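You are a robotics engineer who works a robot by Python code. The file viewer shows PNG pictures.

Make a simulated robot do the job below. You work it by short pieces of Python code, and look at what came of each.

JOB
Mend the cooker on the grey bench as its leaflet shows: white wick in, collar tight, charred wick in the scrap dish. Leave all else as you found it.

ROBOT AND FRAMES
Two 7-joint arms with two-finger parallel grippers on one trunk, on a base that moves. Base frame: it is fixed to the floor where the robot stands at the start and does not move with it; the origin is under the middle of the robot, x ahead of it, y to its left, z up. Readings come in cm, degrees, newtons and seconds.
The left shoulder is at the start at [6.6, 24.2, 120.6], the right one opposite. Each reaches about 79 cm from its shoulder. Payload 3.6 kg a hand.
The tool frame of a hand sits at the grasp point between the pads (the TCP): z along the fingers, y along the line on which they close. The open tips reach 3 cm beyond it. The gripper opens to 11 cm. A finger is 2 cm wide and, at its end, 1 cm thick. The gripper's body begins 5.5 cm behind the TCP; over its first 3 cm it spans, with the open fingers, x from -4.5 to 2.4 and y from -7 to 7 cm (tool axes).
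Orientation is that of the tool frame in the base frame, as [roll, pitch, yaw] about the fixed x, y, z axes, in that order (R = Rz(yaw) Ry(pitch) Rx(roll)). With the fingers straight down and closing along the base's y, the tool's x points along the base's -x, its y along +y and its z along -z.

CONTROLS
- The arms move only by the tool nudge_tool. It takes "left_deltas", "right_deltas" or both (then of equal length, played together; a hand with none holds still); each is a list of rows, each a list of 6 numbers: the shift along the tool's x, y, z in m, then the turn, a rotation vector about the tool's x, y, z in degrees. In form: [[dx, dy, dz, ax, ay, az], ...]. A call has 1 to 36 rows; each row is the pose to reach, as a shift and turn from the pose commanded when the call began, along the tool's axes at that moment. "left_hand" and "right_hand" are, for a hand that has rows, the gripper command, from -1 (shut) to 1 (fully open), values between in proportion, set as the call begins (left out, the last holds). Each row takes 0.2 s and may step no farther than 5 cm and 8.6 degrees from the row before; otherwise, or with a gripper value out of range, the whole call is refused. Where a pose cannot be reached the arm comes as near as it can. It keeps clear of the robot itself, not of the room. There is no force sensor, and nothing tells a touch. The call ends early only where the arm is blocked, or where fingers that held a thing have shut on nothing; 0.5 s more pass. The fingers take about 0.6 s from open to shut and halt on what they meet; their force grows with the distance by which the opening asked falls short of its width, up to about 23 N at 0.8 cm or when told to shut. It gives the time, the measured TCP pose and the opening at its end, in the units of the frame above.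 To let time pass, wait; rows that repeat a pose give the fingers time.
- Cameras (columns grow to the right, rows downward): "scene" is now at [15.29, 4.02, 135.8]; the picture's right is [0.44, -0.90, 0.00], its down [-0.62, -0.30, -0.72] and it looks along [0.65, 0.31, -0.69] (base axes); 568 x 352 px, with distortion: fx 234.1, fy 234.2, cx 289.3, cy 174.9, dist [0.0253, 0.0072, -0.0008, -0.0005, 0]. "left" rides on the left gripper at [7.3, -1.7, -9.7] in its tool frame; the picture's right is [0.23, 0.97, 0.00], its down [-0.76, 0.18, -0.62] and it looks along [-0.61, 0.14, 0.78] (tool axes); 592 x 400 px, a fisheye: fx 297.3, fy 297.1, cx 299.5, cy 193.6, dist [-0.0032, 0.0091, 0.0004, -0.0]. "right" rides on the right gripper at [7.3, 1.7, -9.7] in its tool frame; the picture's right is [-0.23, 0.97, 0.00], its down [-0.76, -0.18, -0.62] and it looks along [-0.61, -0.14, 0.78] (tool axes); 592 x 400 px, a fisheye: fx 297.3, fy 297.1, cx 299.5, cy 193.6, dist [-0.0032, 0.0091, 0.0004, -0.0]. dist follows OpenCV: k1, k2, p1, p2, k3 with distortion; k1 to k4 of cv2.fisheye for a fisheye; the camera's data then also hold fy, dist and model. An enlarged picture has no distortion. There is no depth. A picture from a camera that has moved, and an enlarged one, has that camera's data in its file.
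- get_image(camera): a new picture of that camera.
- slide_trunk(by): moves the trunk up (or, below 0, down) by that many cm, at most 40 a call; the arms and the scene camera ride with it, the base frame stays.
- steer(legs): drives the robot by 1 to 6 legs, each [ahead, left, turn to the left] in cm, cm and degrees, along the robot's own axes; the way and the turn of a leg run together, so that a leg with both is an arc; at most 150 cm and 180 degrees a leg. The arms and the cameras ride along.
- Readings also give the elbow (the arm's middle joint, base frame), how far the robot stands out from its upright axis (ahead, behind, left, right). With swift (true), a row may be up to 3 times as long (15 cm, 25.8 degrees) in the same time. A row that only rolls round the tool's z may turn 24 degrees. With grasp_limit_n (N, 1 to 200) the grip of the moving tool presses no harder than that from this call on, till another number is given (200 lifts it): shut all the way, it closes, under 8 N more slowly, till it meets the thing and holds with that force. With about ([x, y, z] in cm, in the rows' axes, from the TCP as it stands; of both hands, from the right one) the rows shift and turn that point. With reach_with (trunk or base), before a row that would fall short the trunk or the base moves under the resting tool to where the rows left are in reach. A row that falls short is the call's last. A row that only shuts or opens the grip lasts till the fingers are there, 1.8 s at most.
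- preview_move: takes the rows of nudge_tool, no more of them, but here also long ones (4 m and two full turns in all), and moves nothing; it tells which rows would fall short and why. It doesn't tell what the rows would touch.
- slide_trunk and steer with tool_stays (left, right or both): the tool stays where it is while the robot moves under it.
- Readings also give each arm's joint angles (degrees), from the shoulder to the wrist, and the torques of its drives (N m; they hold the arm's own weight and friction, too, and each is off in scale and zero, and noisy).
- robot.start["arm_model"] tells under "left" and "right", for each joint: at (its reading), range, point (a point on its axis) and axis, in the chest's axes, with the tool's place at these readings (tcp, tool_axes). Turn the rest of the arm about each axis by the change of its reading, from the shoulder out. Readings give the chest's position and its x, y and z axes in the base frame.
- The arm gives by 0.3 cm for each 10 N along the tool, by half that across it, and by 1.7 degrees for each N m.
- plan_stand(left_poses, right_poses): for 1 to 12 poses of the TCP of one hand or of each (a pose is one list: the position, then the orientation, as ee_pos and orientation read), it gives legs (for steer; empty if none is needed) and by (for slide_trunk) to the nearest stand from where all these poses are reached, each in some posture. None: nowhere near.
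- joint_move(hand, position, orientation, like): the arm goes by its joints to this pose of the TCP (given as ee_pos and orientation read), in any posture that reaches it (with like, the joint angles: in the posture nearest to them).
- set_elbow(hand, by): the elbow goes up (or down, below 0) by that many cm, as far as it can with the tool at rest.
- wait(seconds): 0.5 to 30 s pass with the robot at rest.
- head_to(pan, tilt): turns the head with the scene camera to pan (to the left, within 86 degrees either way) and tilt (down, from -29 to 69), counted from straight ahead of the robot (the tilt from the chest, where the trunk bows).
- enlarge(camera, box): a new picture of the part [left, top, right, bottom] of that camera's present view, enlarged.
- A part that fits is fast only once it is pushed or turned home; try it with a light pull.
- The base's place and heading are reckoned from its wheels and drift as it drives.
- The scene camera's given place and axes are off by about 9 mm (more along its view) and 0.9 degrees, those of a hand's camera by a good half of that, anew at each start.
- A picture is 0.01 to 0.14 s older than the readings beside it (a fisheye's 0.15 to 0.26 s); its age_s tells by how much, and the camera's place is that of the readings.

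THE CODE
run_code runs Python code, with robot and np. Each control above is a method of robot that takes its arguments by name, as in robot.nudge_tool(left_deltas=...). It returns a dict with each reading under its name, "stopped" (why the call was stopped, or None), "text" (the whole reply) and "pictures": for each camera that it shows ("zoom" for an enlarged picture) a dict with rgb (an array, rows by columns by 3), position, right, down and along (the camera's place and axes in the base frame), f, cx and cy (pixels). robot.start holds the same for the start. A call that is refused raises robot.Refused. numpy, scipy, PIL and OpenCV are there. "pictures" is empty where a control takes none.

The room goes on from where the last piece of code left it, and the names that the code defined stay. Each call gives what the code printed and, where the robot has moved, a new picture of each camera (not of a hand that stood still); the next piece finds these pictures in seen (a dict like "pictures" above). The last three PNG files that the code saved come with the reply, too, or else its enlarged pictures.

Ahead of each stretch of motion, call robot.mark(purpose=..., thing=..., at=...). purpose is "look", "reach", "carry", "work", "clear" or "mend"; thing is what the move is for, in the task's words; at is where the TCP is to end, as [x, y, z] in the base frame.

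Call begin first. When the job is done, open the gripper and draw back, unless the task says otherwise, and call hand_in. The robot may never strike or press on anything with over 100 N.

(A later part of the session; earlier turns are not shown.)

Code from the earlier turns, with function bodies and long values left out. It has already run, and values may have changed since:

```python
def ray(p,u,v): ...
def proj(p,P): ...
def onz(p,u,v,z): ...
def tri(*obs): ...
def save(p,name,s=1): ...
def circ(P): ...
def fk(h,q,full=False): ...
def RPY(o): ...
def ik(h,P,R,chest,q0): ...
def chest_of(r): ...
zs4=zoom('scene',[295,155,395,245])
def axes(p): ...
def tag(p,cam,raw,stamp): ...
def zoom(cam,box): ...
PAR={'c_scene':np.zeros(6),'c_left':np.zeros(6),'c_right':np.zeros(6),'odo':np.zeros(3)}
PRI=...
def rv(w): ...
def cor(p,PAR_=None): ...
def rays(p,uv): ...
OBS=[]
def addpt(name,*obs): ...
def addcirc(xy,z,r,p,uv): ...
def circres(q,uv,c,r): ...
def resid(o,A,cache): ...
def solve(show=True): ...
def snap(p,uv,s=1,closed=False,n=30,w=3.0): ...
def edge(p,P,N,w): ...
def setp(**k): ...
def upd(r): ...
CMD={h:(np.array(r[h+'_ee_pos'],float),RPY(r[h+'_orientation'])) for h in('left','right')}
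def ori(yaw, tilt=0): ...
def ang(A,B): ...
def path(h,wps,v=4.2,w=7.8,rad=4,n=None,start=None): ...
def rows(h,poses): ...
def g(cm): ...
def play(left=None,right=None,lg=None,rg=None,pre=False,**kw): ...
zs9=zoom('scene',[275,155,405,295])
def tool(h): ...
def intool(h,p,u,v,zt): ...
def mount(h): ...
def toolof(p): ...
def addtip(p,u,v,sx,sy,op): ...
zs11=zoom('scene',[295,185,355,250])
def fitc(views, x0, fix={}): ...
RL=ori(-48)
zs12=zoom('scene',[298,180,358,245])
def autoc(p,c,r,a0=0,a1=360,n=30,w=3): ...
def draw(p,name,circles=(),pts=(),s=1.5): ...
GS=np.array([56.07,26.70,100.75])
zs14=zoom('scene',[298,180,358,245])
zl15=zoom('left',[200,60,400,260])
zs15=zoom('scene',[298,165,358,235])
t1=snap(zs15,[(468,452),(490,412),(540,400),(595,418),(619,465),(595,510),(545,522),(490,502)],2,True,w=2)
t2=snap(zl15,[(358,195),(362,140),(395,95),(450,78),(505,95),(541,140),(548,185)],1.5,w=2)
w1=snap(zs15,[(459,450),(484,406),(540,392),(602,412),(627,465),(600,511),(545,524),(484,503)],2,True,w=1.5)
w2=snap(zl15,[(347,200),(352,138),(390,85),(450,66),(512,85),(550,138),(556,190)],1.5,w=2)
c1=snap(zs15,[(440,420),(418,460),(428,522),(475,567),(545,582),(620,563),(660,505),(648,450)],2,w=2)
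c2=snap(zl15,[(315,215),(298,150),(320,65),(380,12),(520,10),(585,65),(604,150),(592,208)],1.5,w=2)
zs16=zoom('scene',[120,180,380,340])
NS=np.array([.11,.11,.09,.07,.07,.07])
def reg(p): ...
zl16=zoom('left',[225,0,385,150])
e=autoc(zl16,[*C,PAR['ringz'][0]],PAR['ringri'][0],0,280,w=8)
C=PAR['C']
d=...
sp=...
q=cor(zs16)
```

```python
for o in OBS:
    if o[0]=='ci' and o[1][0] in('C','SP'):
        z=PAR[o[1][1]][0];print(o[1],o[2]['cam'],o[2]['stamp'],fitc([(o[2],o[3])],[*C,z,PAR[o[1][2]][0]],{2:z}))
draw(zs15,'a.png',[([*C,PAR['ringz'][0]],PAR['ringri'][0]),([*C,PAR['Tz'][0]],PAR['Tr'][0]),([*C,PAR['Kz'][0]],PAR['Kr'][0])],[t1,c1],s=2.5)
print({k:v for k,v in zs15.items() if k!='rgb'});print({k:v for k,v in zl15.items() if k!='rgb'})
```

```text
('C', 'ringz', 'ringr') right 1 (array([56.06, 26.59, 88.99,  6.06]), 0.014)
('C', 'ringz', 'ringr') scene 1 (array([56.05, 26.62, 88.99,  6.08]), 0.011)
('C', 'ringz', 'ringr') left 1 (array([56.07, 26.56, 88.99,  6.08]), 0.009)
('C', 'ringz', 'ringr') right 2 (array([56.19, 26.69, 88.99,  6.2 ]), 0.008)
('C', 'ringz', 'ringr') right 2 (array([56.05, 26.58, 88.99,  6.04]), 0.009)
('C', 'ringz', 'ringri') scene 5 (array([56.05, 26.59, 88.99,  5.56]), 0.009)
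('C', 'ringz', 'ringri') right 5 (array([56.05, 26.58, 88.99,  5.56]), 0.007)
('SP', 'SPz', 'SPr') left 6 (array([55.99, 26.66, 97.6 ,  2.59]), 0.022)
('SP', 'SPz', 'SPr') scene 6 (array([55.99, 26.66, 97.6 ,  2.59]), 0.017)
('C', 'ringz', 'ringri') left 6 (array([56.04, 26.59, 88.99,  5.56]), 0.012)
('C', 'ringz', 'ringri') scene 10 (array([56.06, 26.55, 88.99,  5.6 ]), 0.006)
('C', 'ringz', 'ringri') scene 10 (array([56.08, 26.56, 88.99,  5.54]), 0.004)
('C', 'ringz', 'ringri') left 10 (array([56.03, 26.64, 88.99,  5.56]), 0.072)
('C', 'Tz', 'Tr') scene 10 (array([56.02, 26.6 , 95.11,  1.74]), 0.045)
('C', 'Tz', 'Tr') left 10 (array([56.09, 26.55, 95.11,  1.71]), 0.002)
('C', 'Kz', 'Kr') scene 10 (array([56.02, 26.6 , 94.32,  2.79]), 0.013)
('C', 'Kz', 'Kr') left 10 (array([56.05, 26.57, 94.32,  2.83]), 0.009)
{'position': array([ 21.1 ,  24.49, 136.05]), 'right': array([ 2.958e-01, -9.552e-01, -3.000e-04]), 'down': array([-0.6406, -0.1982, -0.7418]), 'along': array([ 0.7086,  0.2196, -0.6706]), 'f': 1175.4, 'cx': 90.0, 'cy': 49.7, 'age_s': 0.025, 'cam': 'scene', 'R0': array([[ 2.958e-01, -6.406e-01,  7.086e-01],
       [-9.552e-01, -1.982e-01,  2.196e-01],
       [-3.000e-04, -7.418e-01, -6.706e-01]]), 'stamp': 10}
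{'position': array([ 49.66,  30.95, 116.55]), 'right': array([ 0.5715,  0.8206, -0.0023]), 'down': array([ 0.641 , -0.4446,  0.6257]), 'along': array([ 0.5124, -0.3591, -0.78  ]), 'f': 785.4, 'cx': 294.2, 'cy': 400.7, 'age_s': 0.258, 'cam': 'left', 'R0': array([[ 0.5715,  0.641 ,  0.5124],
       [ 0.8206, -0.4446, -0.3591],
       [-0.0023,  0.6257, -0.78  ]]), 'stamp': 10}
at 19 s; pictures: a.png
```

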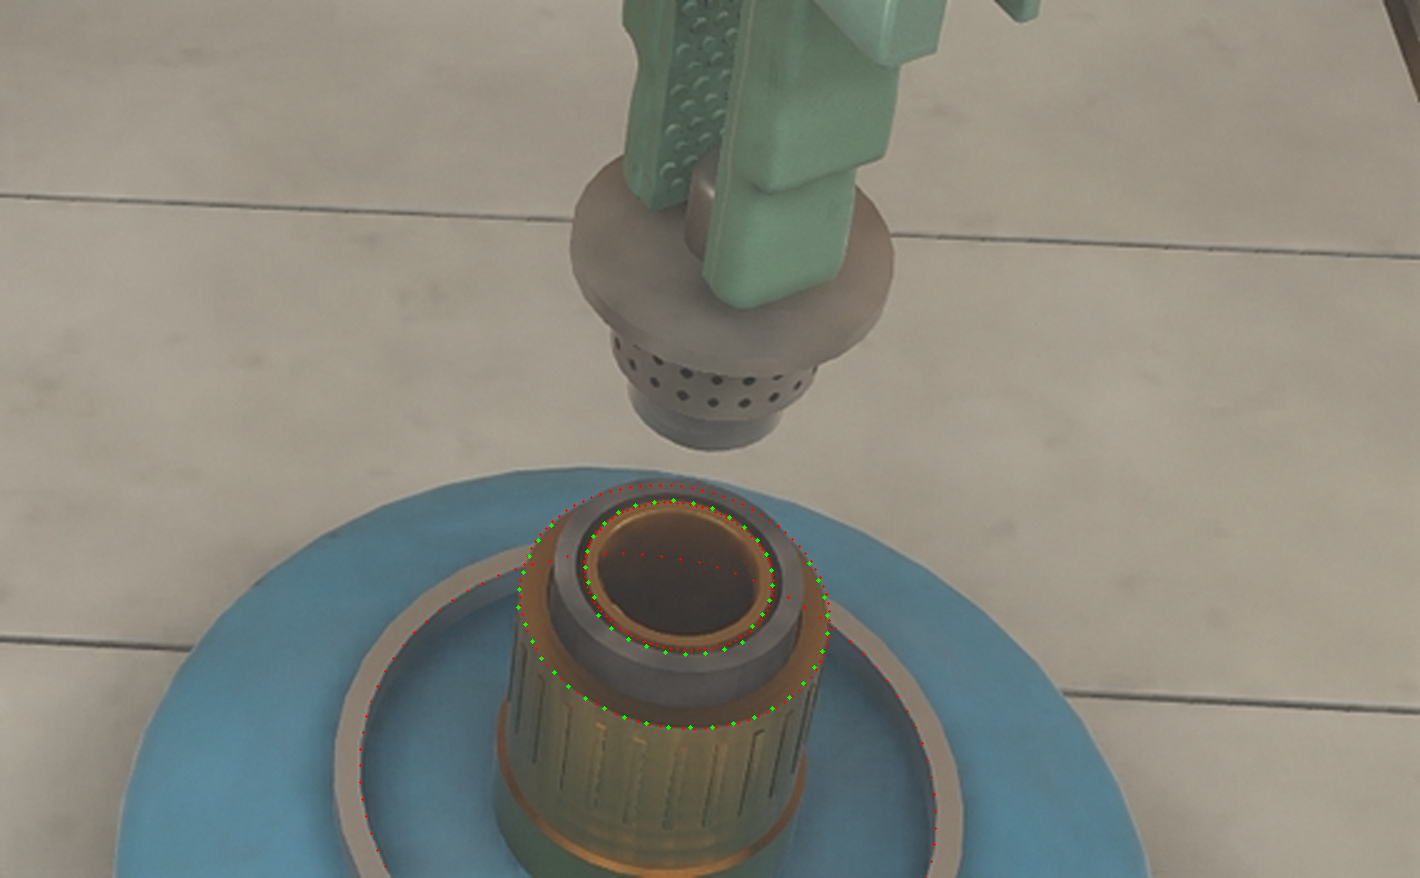

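```python
def clean():
    for i,o in enumerate(OBS):
        if o[0]=='ci':
            e=circres(cor(o[2]),o[3],np.r_[PAR[o[1][0]],PAR[o[1][1]]],PAR[o[1][2]][0]);ok=np.abs(e)<.055
            if not ok.all() and ok.sum()>5: OBS[i]=(o[0],o[1],o[2],o[3][ok])
clean();solve(['c_left','c_right','c_scene','C','ringz','leafc','W','Wz','SP','SPz','Tz','Tr','Kz','Kr']);C=PAR['C']
PS=np.array([39.5,40.0,87.0])
pl=path('left',[(PS+[0,0,17],RL),(PS+[0,0,1],RL)],rad=6)+[(PS+[0,0,.4],RL),(PS,RL)]
Y0=-25
pr=path('right',[([52.5,12,104.5],ori(30,3)),([*C,101],ori(Y0))])
play(left=pl,right=pr,pre=True)
for i,a in enumerate(pr): print(a[0].round(1),pl[min(i,len(pl)-1)][0].round(1))
```

```text
c_scene [ 0.17 -0.4  -0.55  0.09 -0.12 -0.32] +- [0.12 0.15 0.15 0.15 0.12 0.09]
c_left [-0.23  0.24  0.28 -0.46  0.07  0.02] +- [0.04 0.07 0.09 0.14 0.12 0.09]
c_right [-0.07 -0.2  -0.69  0.11  0.08 -0.14] +- [0.04 0.07 0.1  0.15 0.13 0.1 ]
W [35.24 61.18] +- [0.09 0.09]
Wz [85.98] +- [0.14]
C [56.04 26.6 ] +- [0.06 0.06]
ringz [88.96] +- [0.12]
leafc [61.93 54.63 80.73] +- [0.13 0.1  0.18]
SP [56.   26.65] +- [0.09 0.07]
SPz [97.56] +- [0.19]
Tz [95.15] +- [0.12]
Tr [1.68] +- [0.01]
Kz [94.27] +- [0.12]
Kr [2.81] +- [0.01]
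cost 38.2 [('dot', 'scene', 0, 3.4)]
17 rows: every row is in reach
[ 49.   -2.2 103.1] [ 54.9  27.7 106.5]
[ 49.4  -0.7 103.2] [ 52.4  29.6 106.1]
[ 49.8   1.3 103.4] [ 49.3  32.2 105.6]
[ 50.3   3.2 103.6] [ 46.1  34.7 105.1]
[ 50.8   5.2 103.8] [ 43.1  37.1 104.4]
[ 51.3   7.2 104. ] [ 40.9  38.9 102.8]
[ 51.8   9.1 104.2] [ 39.7  39.8 100. ]
[ 52.3  11.1 104.3] [39.5 40.  96.2]
[ 52.8  13.1 104.2] [39.5 40.  92.1]
[ 53.2  15.  103.8] [39.5 40.  89.4]
[ 53.7  16.9 103.3] [39.5 40.  88. ]
[ 54.2  18.9 102.9] [39.5 40.  87.4]
[ 54.6  20.8 102.4] [39.5 40.  87. ]
[ 55.1  22.7 101.9] [39.5 40.  87. ]
[ 55.6  24.7 101.5] [39.5 40.  87. ]
[ 55.9  26.  101.2] [39.5 40.  87. ]
[ 56.   26.6 101. ] [39.5 40.  87. ]
at 19 s; pictures: scene
```

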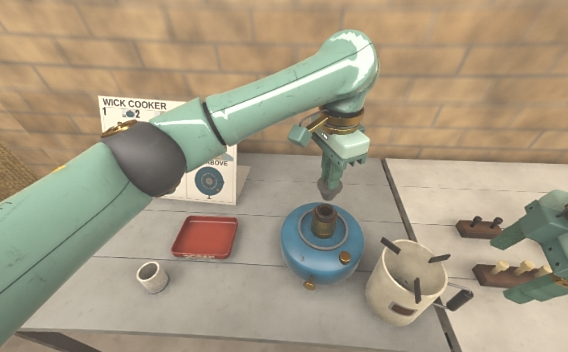

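```python
PS=np.array([38.8,42.5,87.05])
pl=path('left',[(PS+[0,0,16],RL),(PS+[0,0,1],RL)],rad=6,n=14)+[(PS+[0,0,.5],RL),(PS+[0,0,.2],RL),(PS,RL)]
robot.mark(purpose='carry',thing='flame spreader',at=PS.round(1).tolist())
r=play(left=pl,right=pr)
zl17=zoom('left',[200,60,400,260]);save(zl17,'a.png',1.5);print(toolof(zl17)[0])
uv=proj(seen['scene'],[PS[0],PS[1],83])[0];print(uv)
zs17=zoom('scene',[uv[0]-35,uv[1]-30,uv[0]+35,uv[1]+30]);save(zs17,'b.png',2)
zr17=zoom('right',[200,0,400,200]);save(zr17,'c.png',1.5);print(toolof(zr17)[0])
```

```text
left t 23.3 pos [38.87 42.55 87.19] err [ 0.07  0.05  0.14 -0.22 -0.06 -0.  ] open 1.47 
   q [54.3, 37.1, -68.8, 118.5, 99.6, -122.5, 53.4] 
   tq [11.52, 1.22, 5.34, 3.24, 0.0, 0.01, 0.03]
right t 23.3 pos [ 55.99  26.73 101.05] err [-0.05  0.13  0.05 -0.22 -0.23 -0.1 ] open 7.97 
   q [100.9, 17.3, -95.8, 85.5, 126.0, -103.6, 138.6] 
   tq [16.53, 1.23, 8.31, -0.23, 0.0, 0.1, -0.01]
[38.78878943 42.56599603 87.19138713]
[235.16593934 285.54990527]
[ 56.06153013  26.72460168 101.10932724]
at 23 s; pictures: scene, right, left, a.png, b.png, c.png
```

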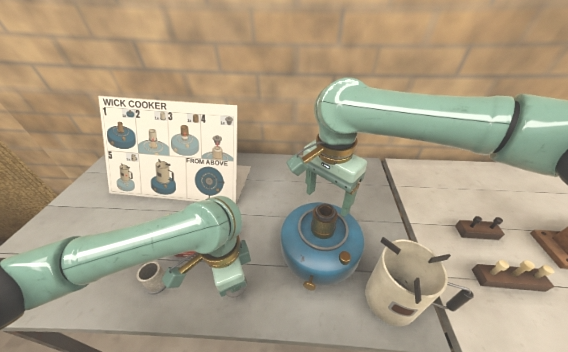

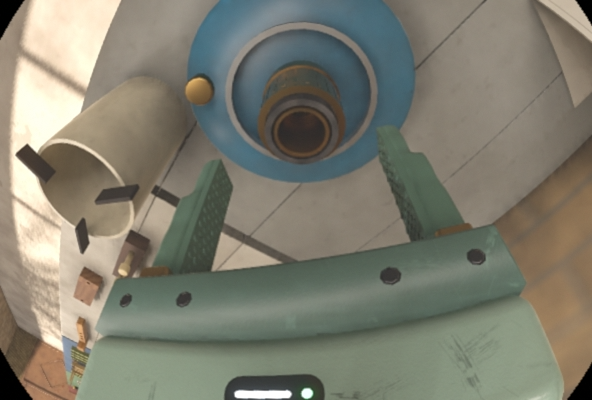

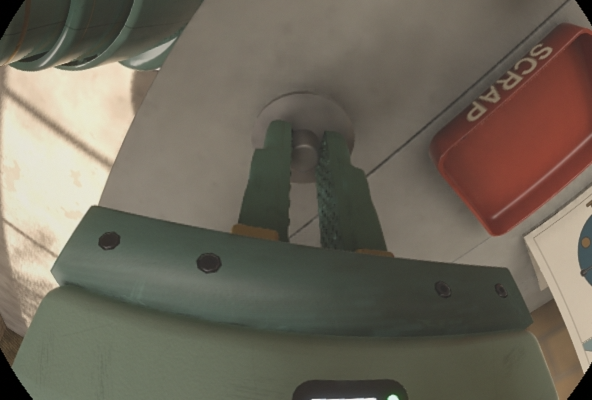

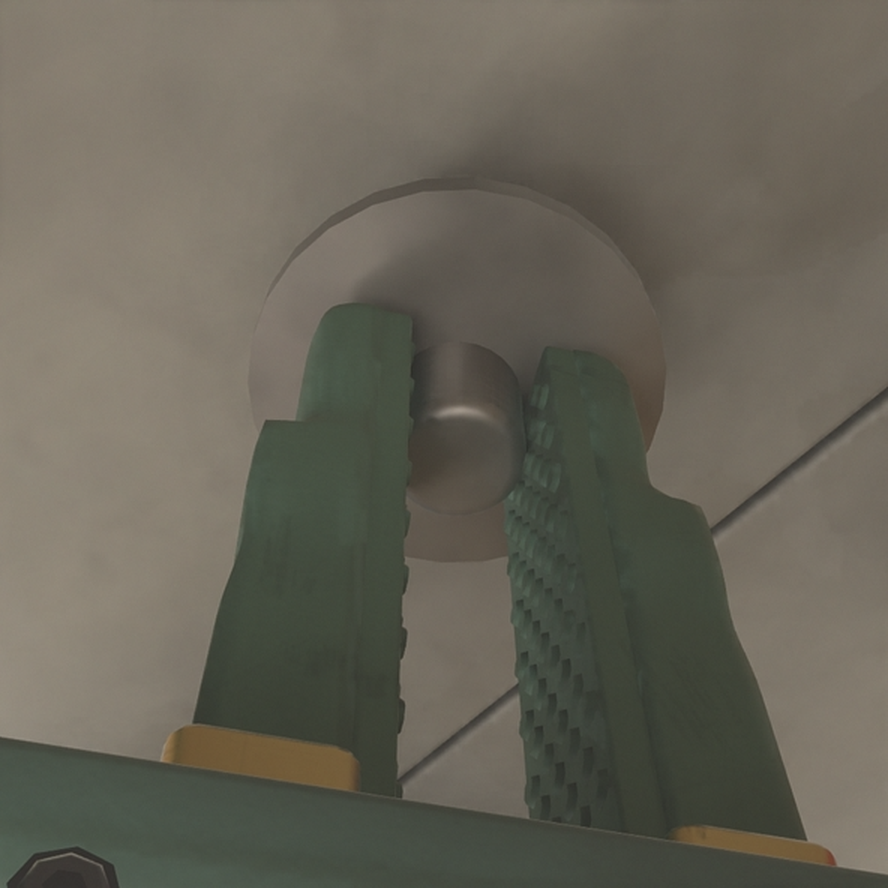

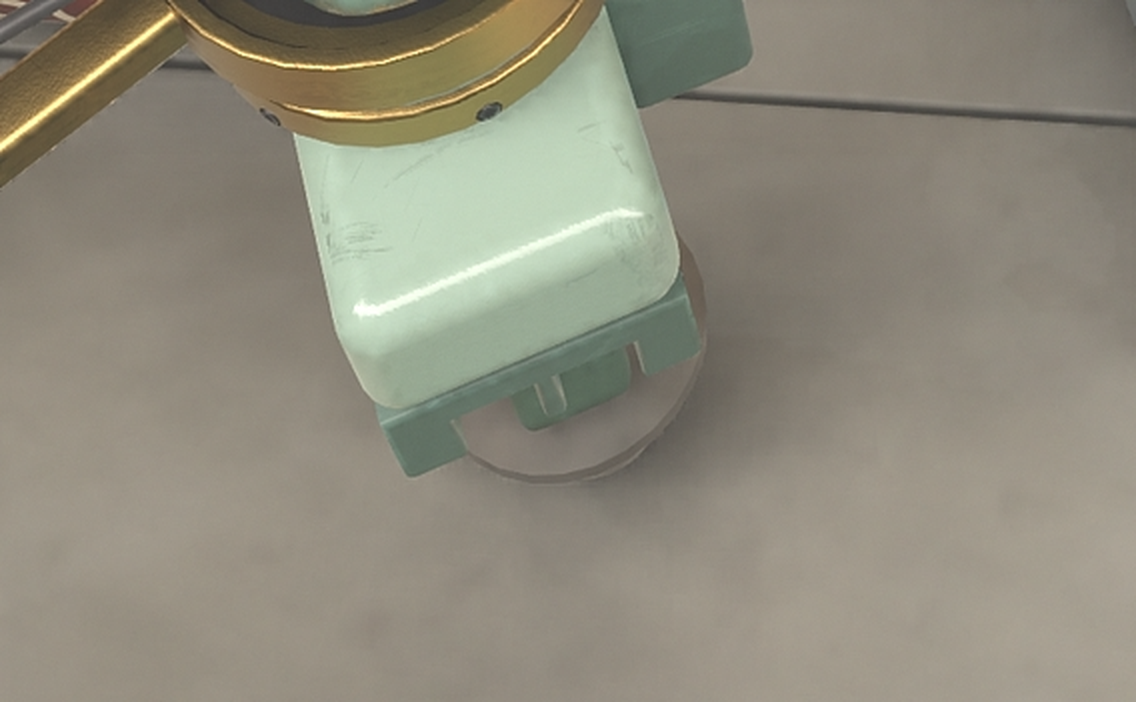

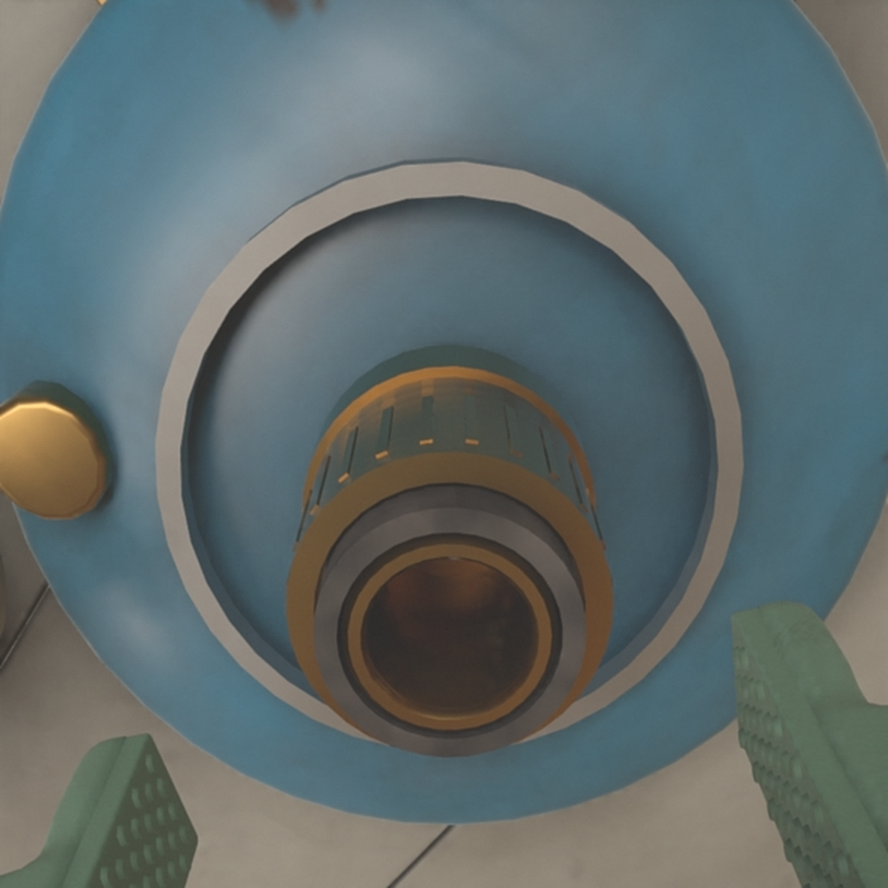

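```python
addcirc('C','ringz','ringri',zr17,autoc(zr17,[*C,PAR['ringz'][0]],PAR['ringri'][0],5,280,w=5))
addcirc('C','Tz','Tr',zr17,snap(zr17,[(347,637),(378,571),(450,544),(522,571),(552,637),(522,704),(450,731),(378,704)],1.5,True,w=2))
addtip(zr17,149/1.5,733/1.5,1,-1,7.98);addtip(zr17,200/1.5,843/1.5,-1,-1,7.98);addtip(zr17,730/1.5,615/1.5,1,1,7.98)
solve(False);clean();solve(['c_left','c_right','c_scene','C','ringz','W','Wz','Tz','Tr','Kz','dot']);C=PAR['C']
def truetool(p):
    P,R=toolof(p);n=PAR.get('n_%s_%s'%(p['cam'],p['stamp']),np.zeros(6));return (P+n[:3]).round(2)
print(truetool(zr17),CMD['right'][0])
phi=np.radians(105);er=np.array([np.cos(phi),np.sin(phi),0]);RT=ori(-75,55)
TOUCH=np.r_[C,90.1]+er*10.0
pl=path('left',[(PS+[0,0,6],RL),(TOUCH+er*4+[0,0,5],ori(-73,48)),(TOUCH+[0,0,.5],RT)],rad=3)
play(left=pl,pre=True)
for a in pl: print(a[0].round(1),(a[0]+a[1]@[0,0,3]).round(1),(a[0]+a[1]@[11,-2,-10]).round(1))
```

```text
c_scene [ 0.17 -0.38 -0.55  0.11 -0.14 -0.33] +- [0.12 0.15 0.15 0.14 0.11 0.09]
c_left [-0.24  0.24  0.29 -0.45  0.13  0.03] +- [0.04 0.07 0.09 0.14 0.12 0.08]
c_right [-0.08 -0.22 -0.68  0.13  0.11 -0.15] +- [0.04 0.07 0.1  0.14 0.11 0.09]
W [35.23 61.22] +- [0.08 0.08]
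Wz [85.95] +- [0.14]
C [56.07 26.63] +- [0.06 0.05]
ringz [88.91] +- [0.12]
dot [48.14 29.89 87.25] +- [0.07 0.06 0.13]
Tz [95.1] +- [0.11]
Tr [1.68] +- [0.01]
Kz [94.21] +- [0.12]
cost 41.5 [('dot', 'scene', 0, 3.4)]
[ 55.96  26.66 101.15] [ 56.03902348  26.60463702 101.        ]
12 rows: every row is in reach
[38.8 42.5 88.6] [38.8 42.5 85.6] [30.  49.3 98.6]
[38.9 42.5 91.4] [38.9 42.5 88.4] [ 30.1  49.4 101.4]
[40.1 42.3 93.2] [40.2 42.1 90.2] [ 31.1  50.1 102.4]
[42.  42.  93.5] [42.2 41.4 90.6] [ 33.   51.2 101.3]
[43.9 41.6 93.8] [44.3 40.8 91. ] [ 35.1  52.1 100.1]
[45.8 41.3 94.1] [46.3 40.2 91.4] [37.3 52.8 98.7]
[47.7 41.  94.4] [48.3 39.5 91.8] [39.7 53.3 97.3]
[49.6 40.6 94.7] [50.2 38.9 92.3] [42.2 53.6 95.8]
[51.4 40.3 94.9] [52.1 38.2 92.7] [44.8 53.7 94.3]
[52.7 38.8 93.5] [53.4 36.6 91.6] [46.7 52.4 91.5]
[53.2 37.2 91.6] [53.9 34.8 89.8] [47.4 50.7 88.7]
[53.5 36.3 90.6] [54.1 33.9 88.9] [47.8 49.8 87.3]
at 23 s; pictures: scene
```

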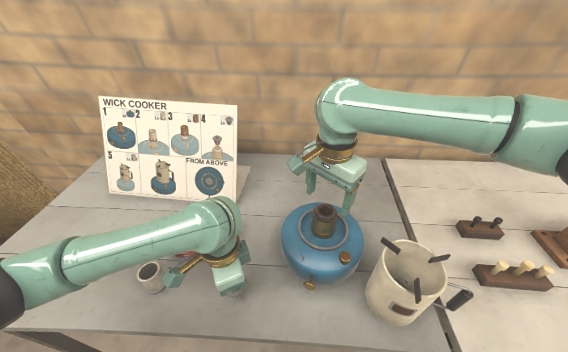

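```python
robot.mark(purpose='clear',thing='flame spreader',at=(PS+[0,0,6]).tolist())
r=play(left=[CMD['left']],lg=3.2)
CMD['right']=(CMD['right'][0]+[-.03,.06,.08],CMD['right'][1])
GK=np.r_[C,93.5]
robot.mark(purpose='reach',thing='collar',at=GK.round(1).tolist())
pr=path('right',[(GK,ori(Y0))],n=len(pl))
r=play(left=pl,right=pr,rg=7.2)
zr18=zoom('right',[170,30,430,290]);save(zr18,'a.png',1.5);print(toolof(zr18)[0])
zl18=zoom('left',[170,30,430,290]);save(zl18,'b.png',1.5);print(toolof(zl18)[0])
zs18=zoom('scene',[215,165,385,305]);save(zs18,'c.png',2)
```

```text
left t 23.9 pos [38.85 42.67 87.17] err [ 0.05  0.17  0.12 -0.14  0.01 -0.1 ] open 3.26 
   q [54.2, 37.1, -68.8, 118.5, 99.4, -122.4, 53.3] 
   tq [11.83, 1.38, 6.0, 3.27, 0.02, 0.0, -0.02]
left t 26.7 pos [53.33 36.51 90.56] err [-0.15  0.22 -0.04 -0.21  0.   -0.28] open 3.26 
   q [39.2, 19.3, -31.5, 86.9, 105.3, -89.4, -32.9] 
   tq [13.1, 0.51, 4.01, 5.87, 0.52, 0.67, 0.04]
right t 26.7 pos [56.01 26.55 93.35] err [-0.06 -0.08 -0.15 -0.27 -0.1  -0.  ] open 7.2 
   q [92.2, 16.8, -97.6, 83.6, 115.2, -96.7, 135.1] 
   tq [16.04, 0.41, 7.76, 0.42, 0.17, -0.03, 0.05]
[55.9670836  26.80391822 93.37336786]
[53.21851211 36.38357489 90.57866057]
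at 27 s; pictures: scene, right, left, a.png, b.png, c.png
```

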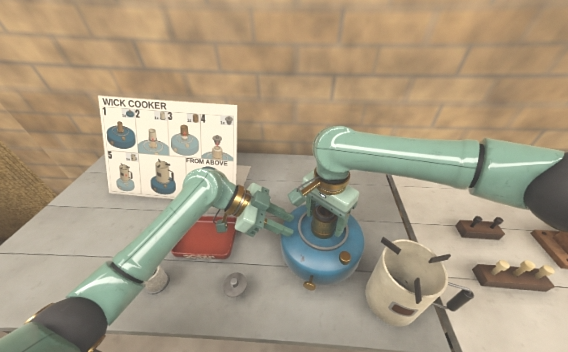

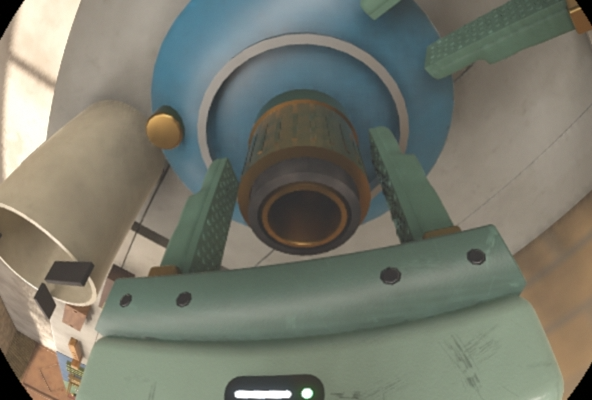

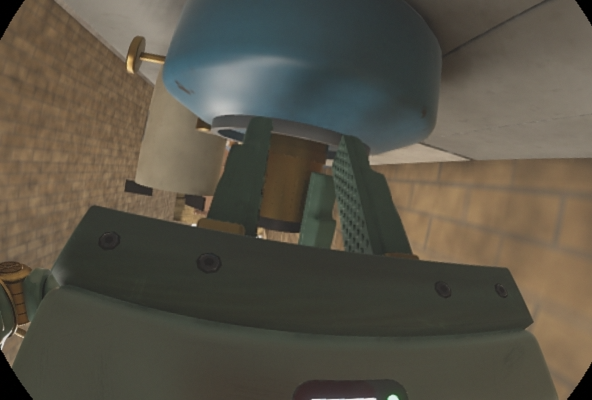

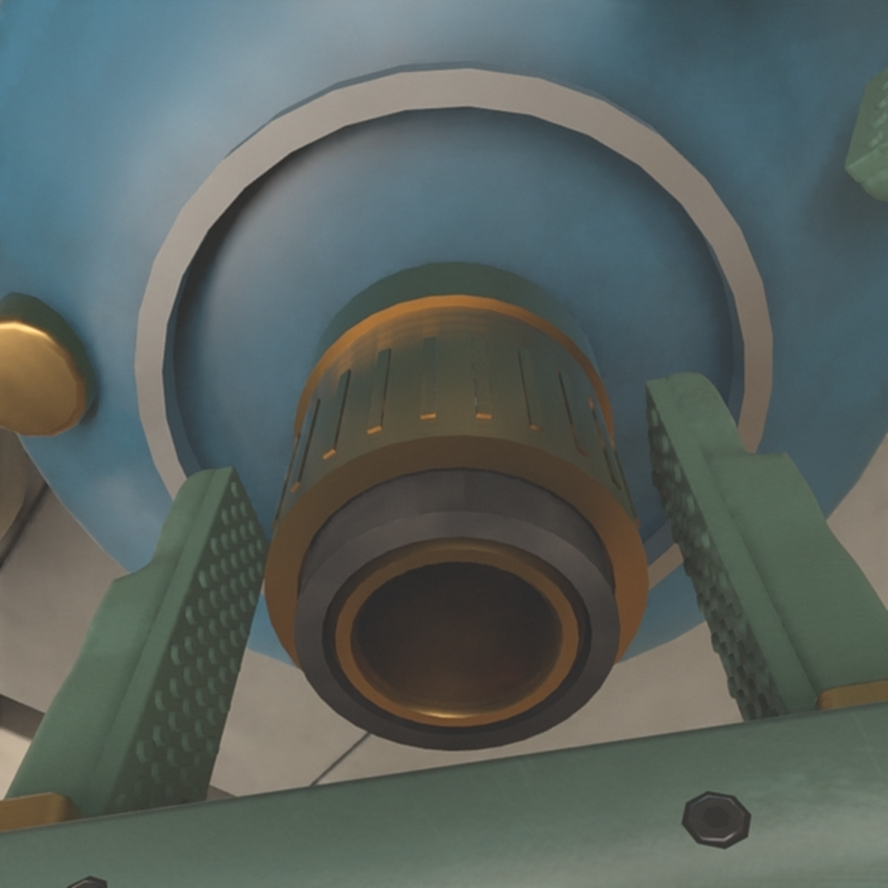

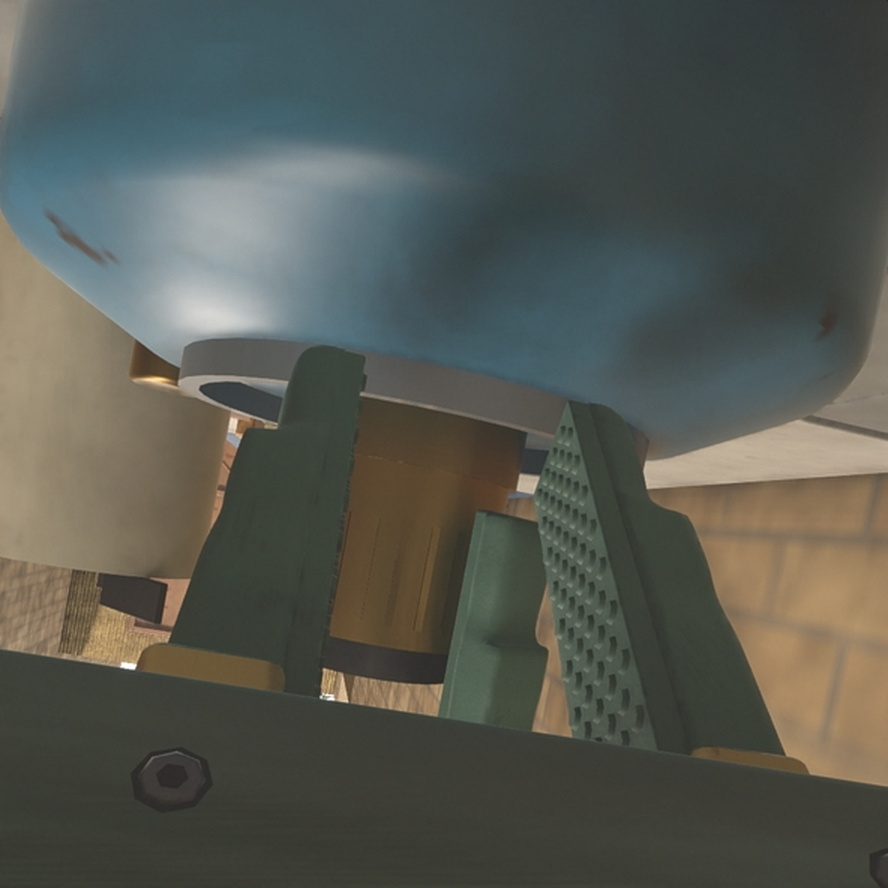

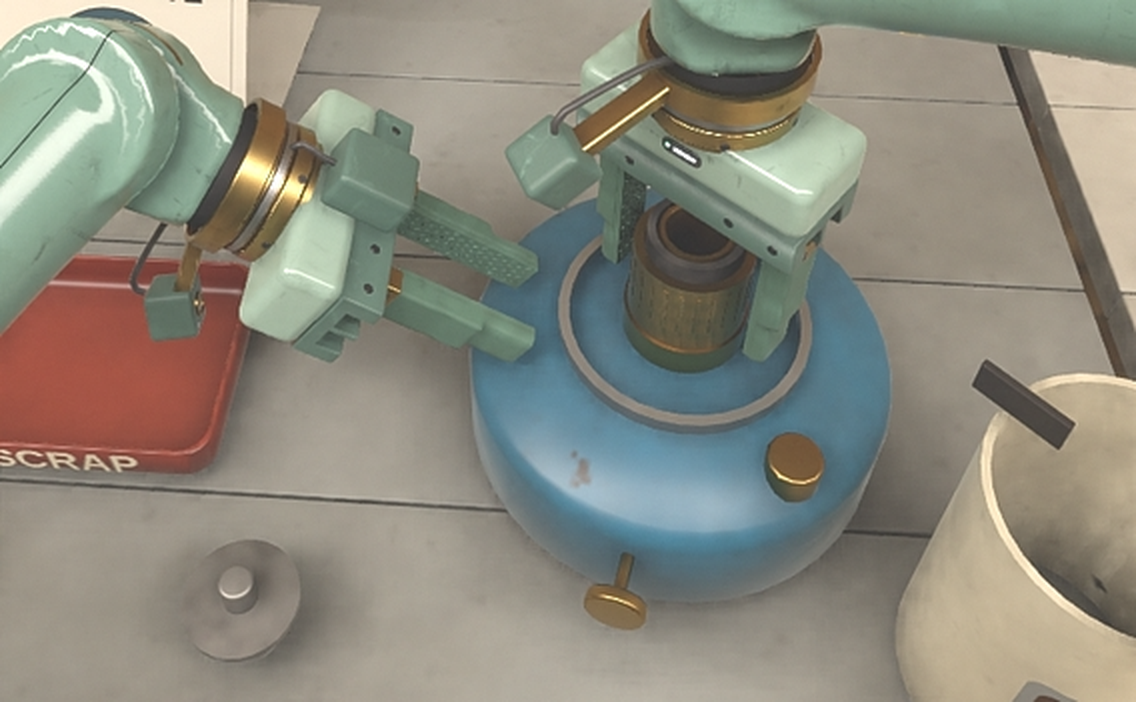

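```python
addcirc('C','ringz','ringri',zr18,snap(zr18,[(182,465),(163,370),(190,250),(280,145),(400,108),(520,112),(640,168),(720,265),(745,370),(740,440)],1.5))
addcirc('C','Tz','Tr',zr18,snap(zr18,[(335,630),(370,566),(458,539),(545,566),(580,632),(545,700),(458,727),(370,700)],1.5,True,w=2))
addtip(zr18,232/1.5,466/1.5,1,-1,7.2);addtip(zr18,644/1.5,381/1.5,1,1,7.2)
solve(False);clean();solve(['c_left','c_right','C','ringz','Tz','Kz','dot']);C=PAR['C']
print(truetool(zr18),truetool(zr17),CMD['right'][0])
```

```text
c_left [-0.27  0.24  0.3  -0.42  0.21  0.05] +- [0.04 0.07 0.09 0.14 0.12 0.08]
c_right [-0.08 -0.2  -0.66  0.18  0.12 -0.15] +- [0.03 0.07 0.1  0.13 0.1  0.08]
C [56.08 26.67] +- [0.05 0.05]
ringz [88.84] +- [0.11]
dot [48.13 29.94 87.18] +- [0.06 0.06 0.12]
Tz [95.02] +- [0.11]
Kz [94.14] +- [0.11]
cost 48.3 [('dot', 'scene', 0, 3.3)]
[56.   26.55 93.49] [ 55.95  26.71 101.13] [56.06760092 26.62813288 93.5       ]
at 27 s; pictures: none, as the robot has not moved
```

```python
robot.mark(purpose='work',thing='collar',at=GK.round(1).tolist())
PRESS=TOUCH-er*.15;PRESS[2]=89.5
GK=GK+[.07,.08,0]
r=play(left=[(PRESS+[0,0,.45]+er*.15,RT),(PRESS+[0,0,.15],RT),(PRESS,RT)],right=[(GK,ori(Y0))],rg=0)
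zr19=zoom('right',[170,30,430,290]);save(zr19,'a.png',1.5);print(toolof(zr19)[0])
zl19=zoom('left',[200,70,400,250]);save(zl19,'b.png',1.5);print(toolof(zl19)[0])
zs19=zoom('scene',[215,165,385,305]);save(zs19,'c.png',2)
```

```text
left t 27.6 pos [53.31 36.44 89.75] err [-0.21  0.3   0.25 -0.31 -0.38 -0.09] open 3.17 
   q [38.6, 18.8, -31.4, 85.9, 104.7, -88.7, -34.5] 
   tq [10.9, 1.15, 2.86, 3.99, -0.27, 0.24, 0.02]
right t 27.6 pos [56.14 26.7  93.4 ] err [ 0.   -0.01 -0.1  -0.22 -0.01 -0.  ] open 5.55 
   q [92.1, 16.5, -97.4, 82.9, 115.4, -96.8, 134.7] 
   tq [16.44, 0.03, 7.89, 0.46, 0.05, 0.0, 0.03]
[56.0002241  26.80752369 93.50133542]
[53.31513089 36.32885616 89.95044671]
at 28 s; pictures: scene, right, left, a.png, b.png, c.png
```

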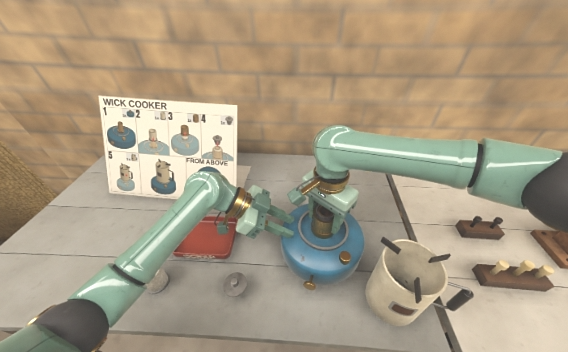

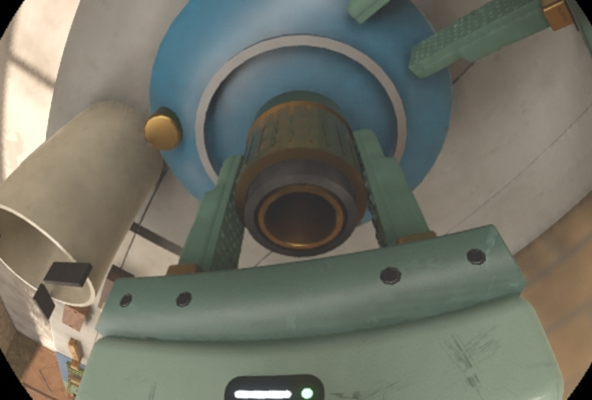

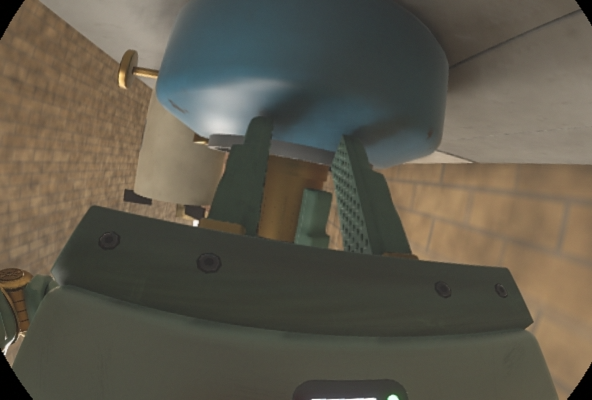

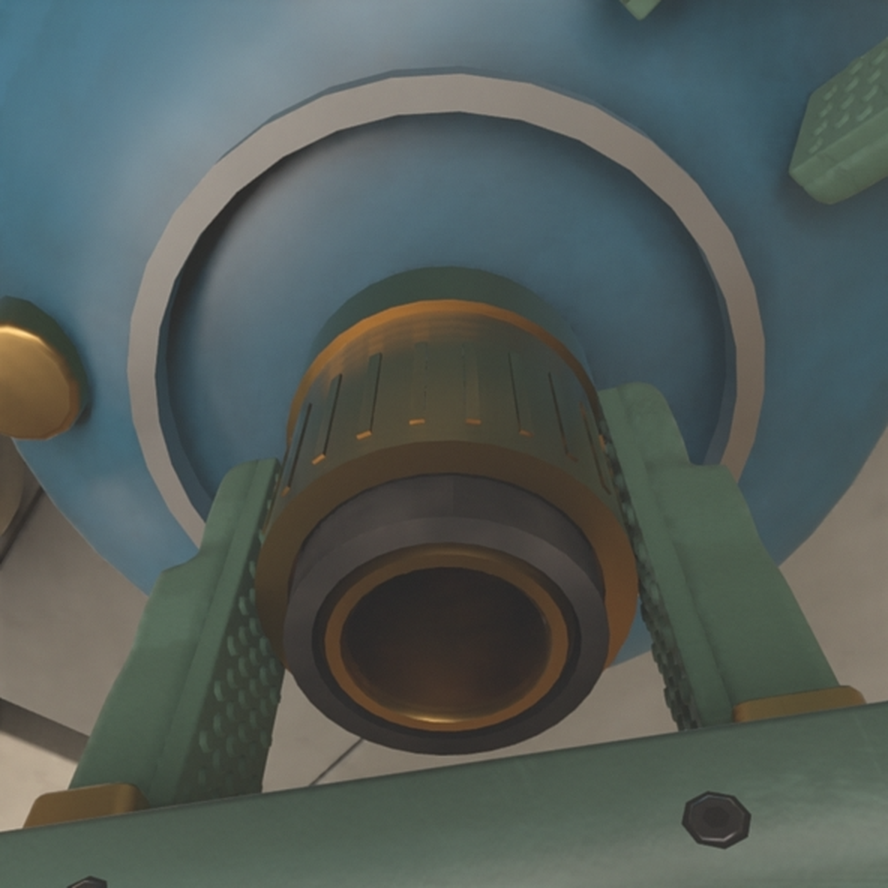

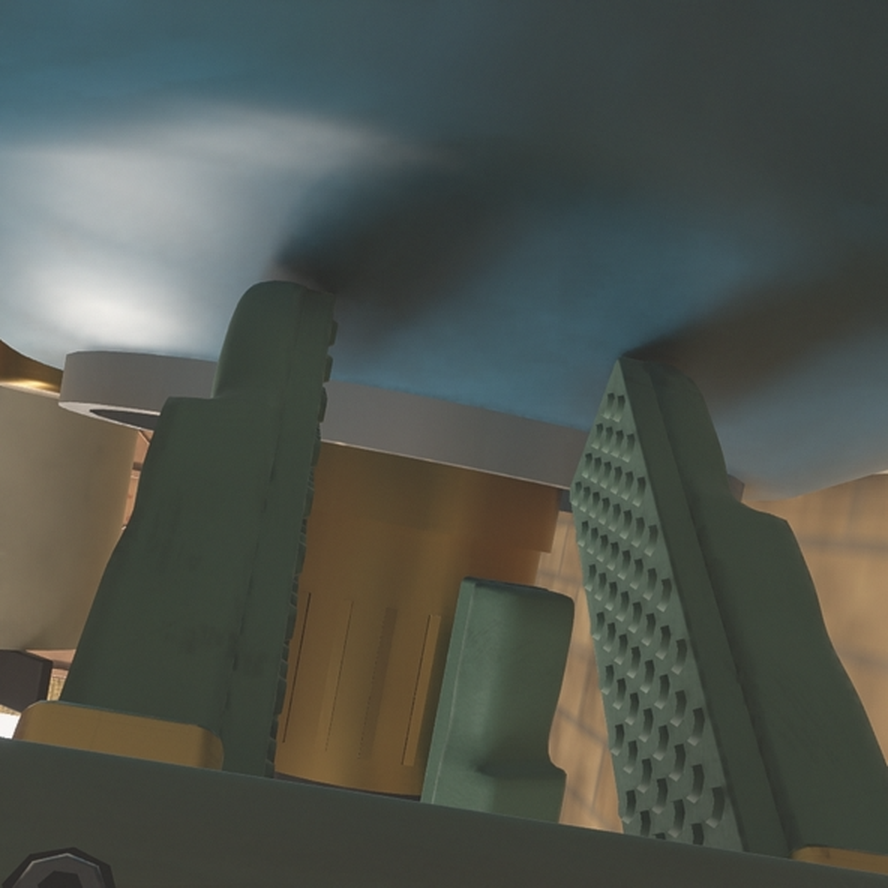

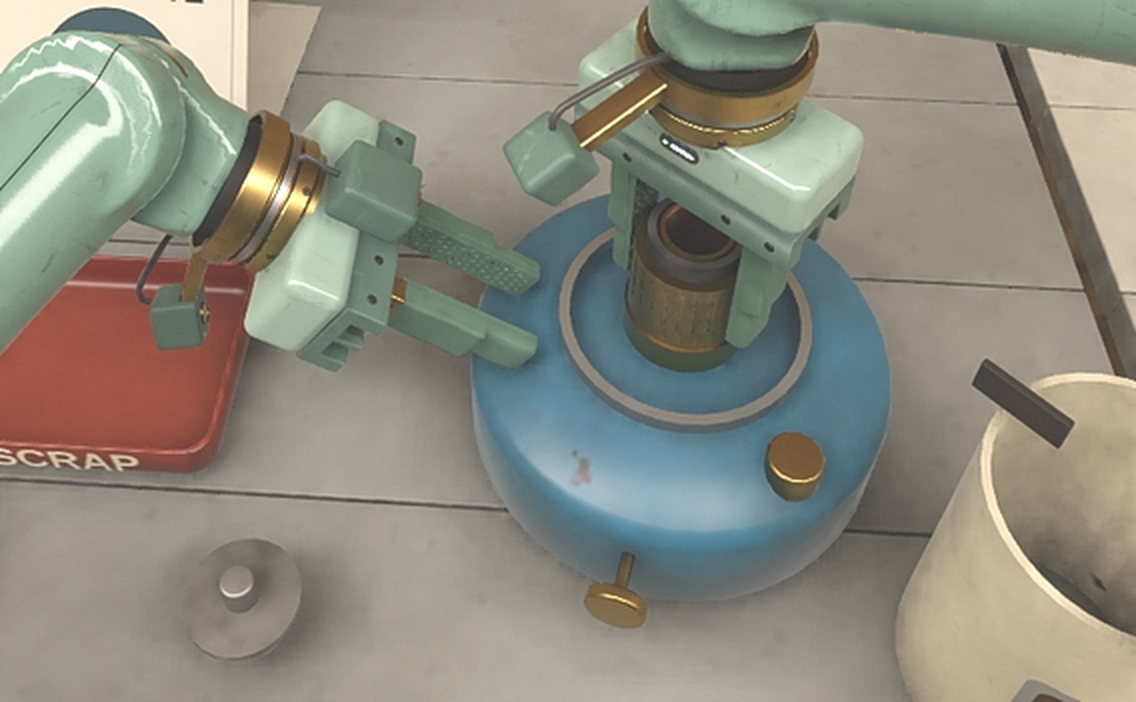

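```python
PRESS[2]=89.3
def turn(angs,P0,pitch,a0):
    return [(P0+[0,0,pitch*(a-a0)/360],ori(a)) for a in angs]
r=play(left=[(PRESS.copy(),RT)],right=turn([Y0+a for a in(2,6,12,20,30,40)],GK,.3,Y0))
def look3():
    a=zoom('right',[170,30,430,290]);save(a,'a.png',1.5);print(toolof(a)[0])
    b=zoom('left',[200,70,400,250]);save(b,'b.png',1.5)
    c=zoom('scene',[215,165,385,305]);save(c,'c.png',2);return a,b,c
v20=look3()
```

```text
left t 29.2 pos [53.32 36.45 89.74] err [-0.2   0.31  0.44 -0.31 -0.38 -0.19] open 3.2 
   q [38.6, 18.8, -31.3, 85.9, 104.7, -88.7, -34.5] 
   tq [10.9, 0.3, 2.43, 3.19, -0.43, 0.23, 0.02]
right t 29.2 pos [56.13 26.65 93.42] err [-0.01 -0.06 -0.11 -0.26 -0.17  0.1 ] open 5.55 
   q [88.7, 16.9, -92.4, 83.2, 113.6, -101.5, 96.6] 
   tq [17.36, -0.46, 9.21, 0.92, 0.17, 0.1, -0.07]
[56.04773115 26.72351781 93.36267768]
at 29 s; pictures: scene, right, a.png, b.png, c.png
```

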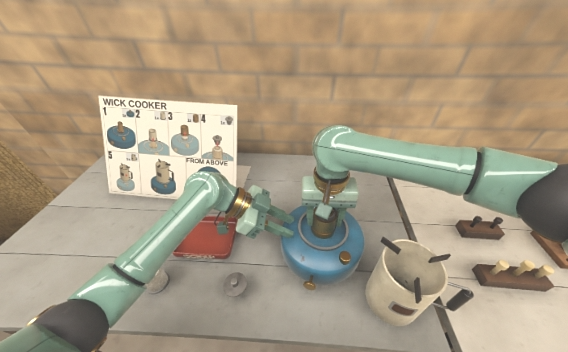

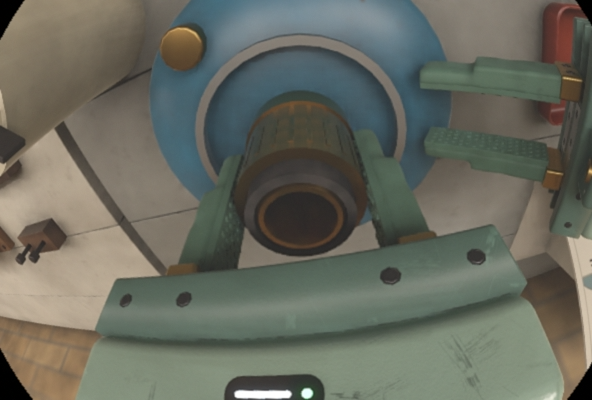

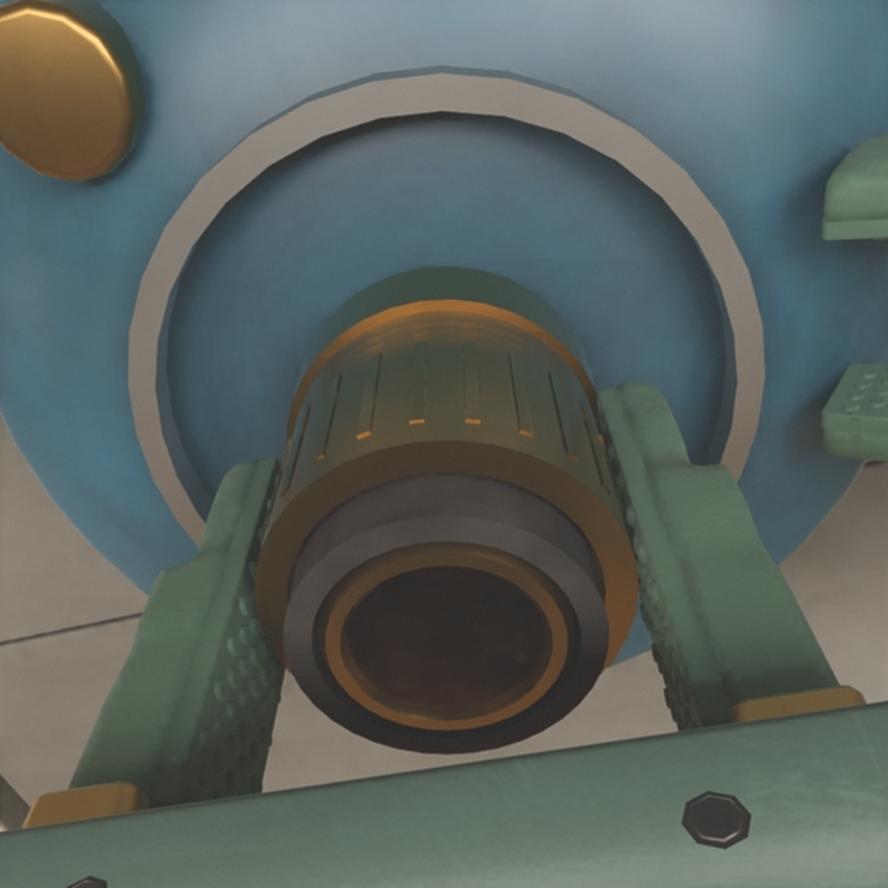

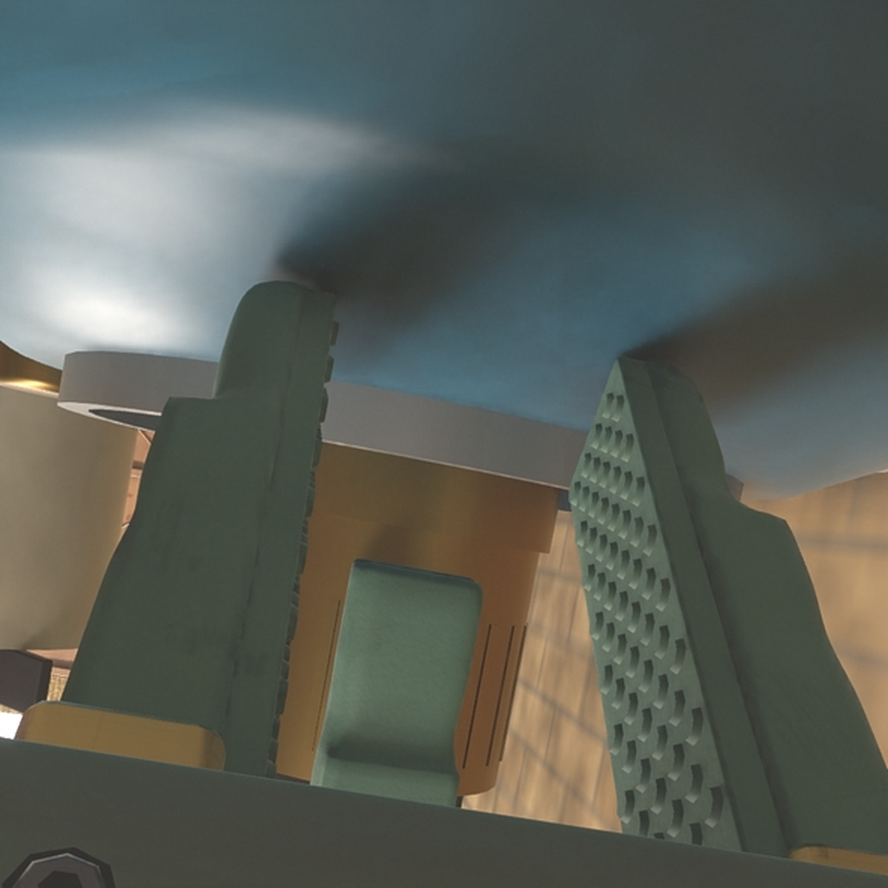

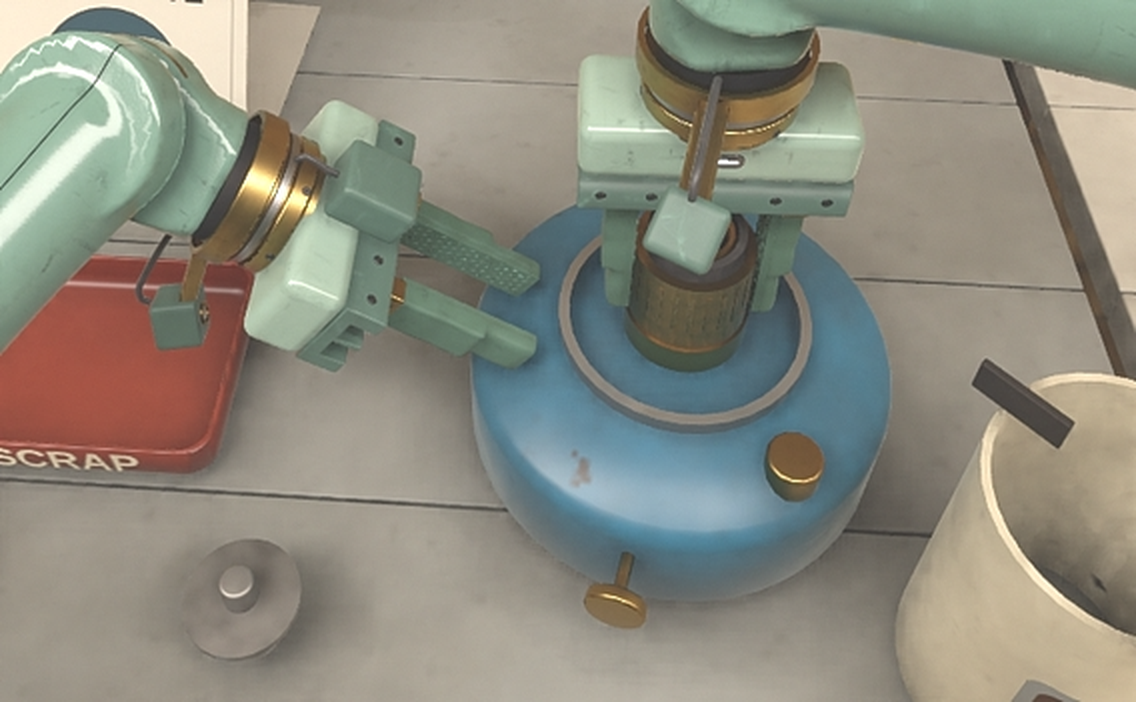

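```python
angs=[25,42]+list(range(62,243,20))+[250]
pr=turn(angs,GK,.45,Y0)
try:
    r=play(right=pr)
    v21=look3()
except robot.Refused as e: print('refused',e)
```

```text
right t 32.1 pos [56.13 26.67 93.54] err [-0.01 -0.04 -0.3  -0.06  0.13  0.2 ] open 5.55 
   q [69.1, 12.7, -63.3, 82.9, 107.1, -131.2, -129.3] 
   tq [16.53, -1.65, 7.93, 4.4, 0.44, -0.1, -0.08]
[56.05450849 26.88291875 93.48295086]
at 32 s; pictures: scene, right, a.png, b.png, c.png
```

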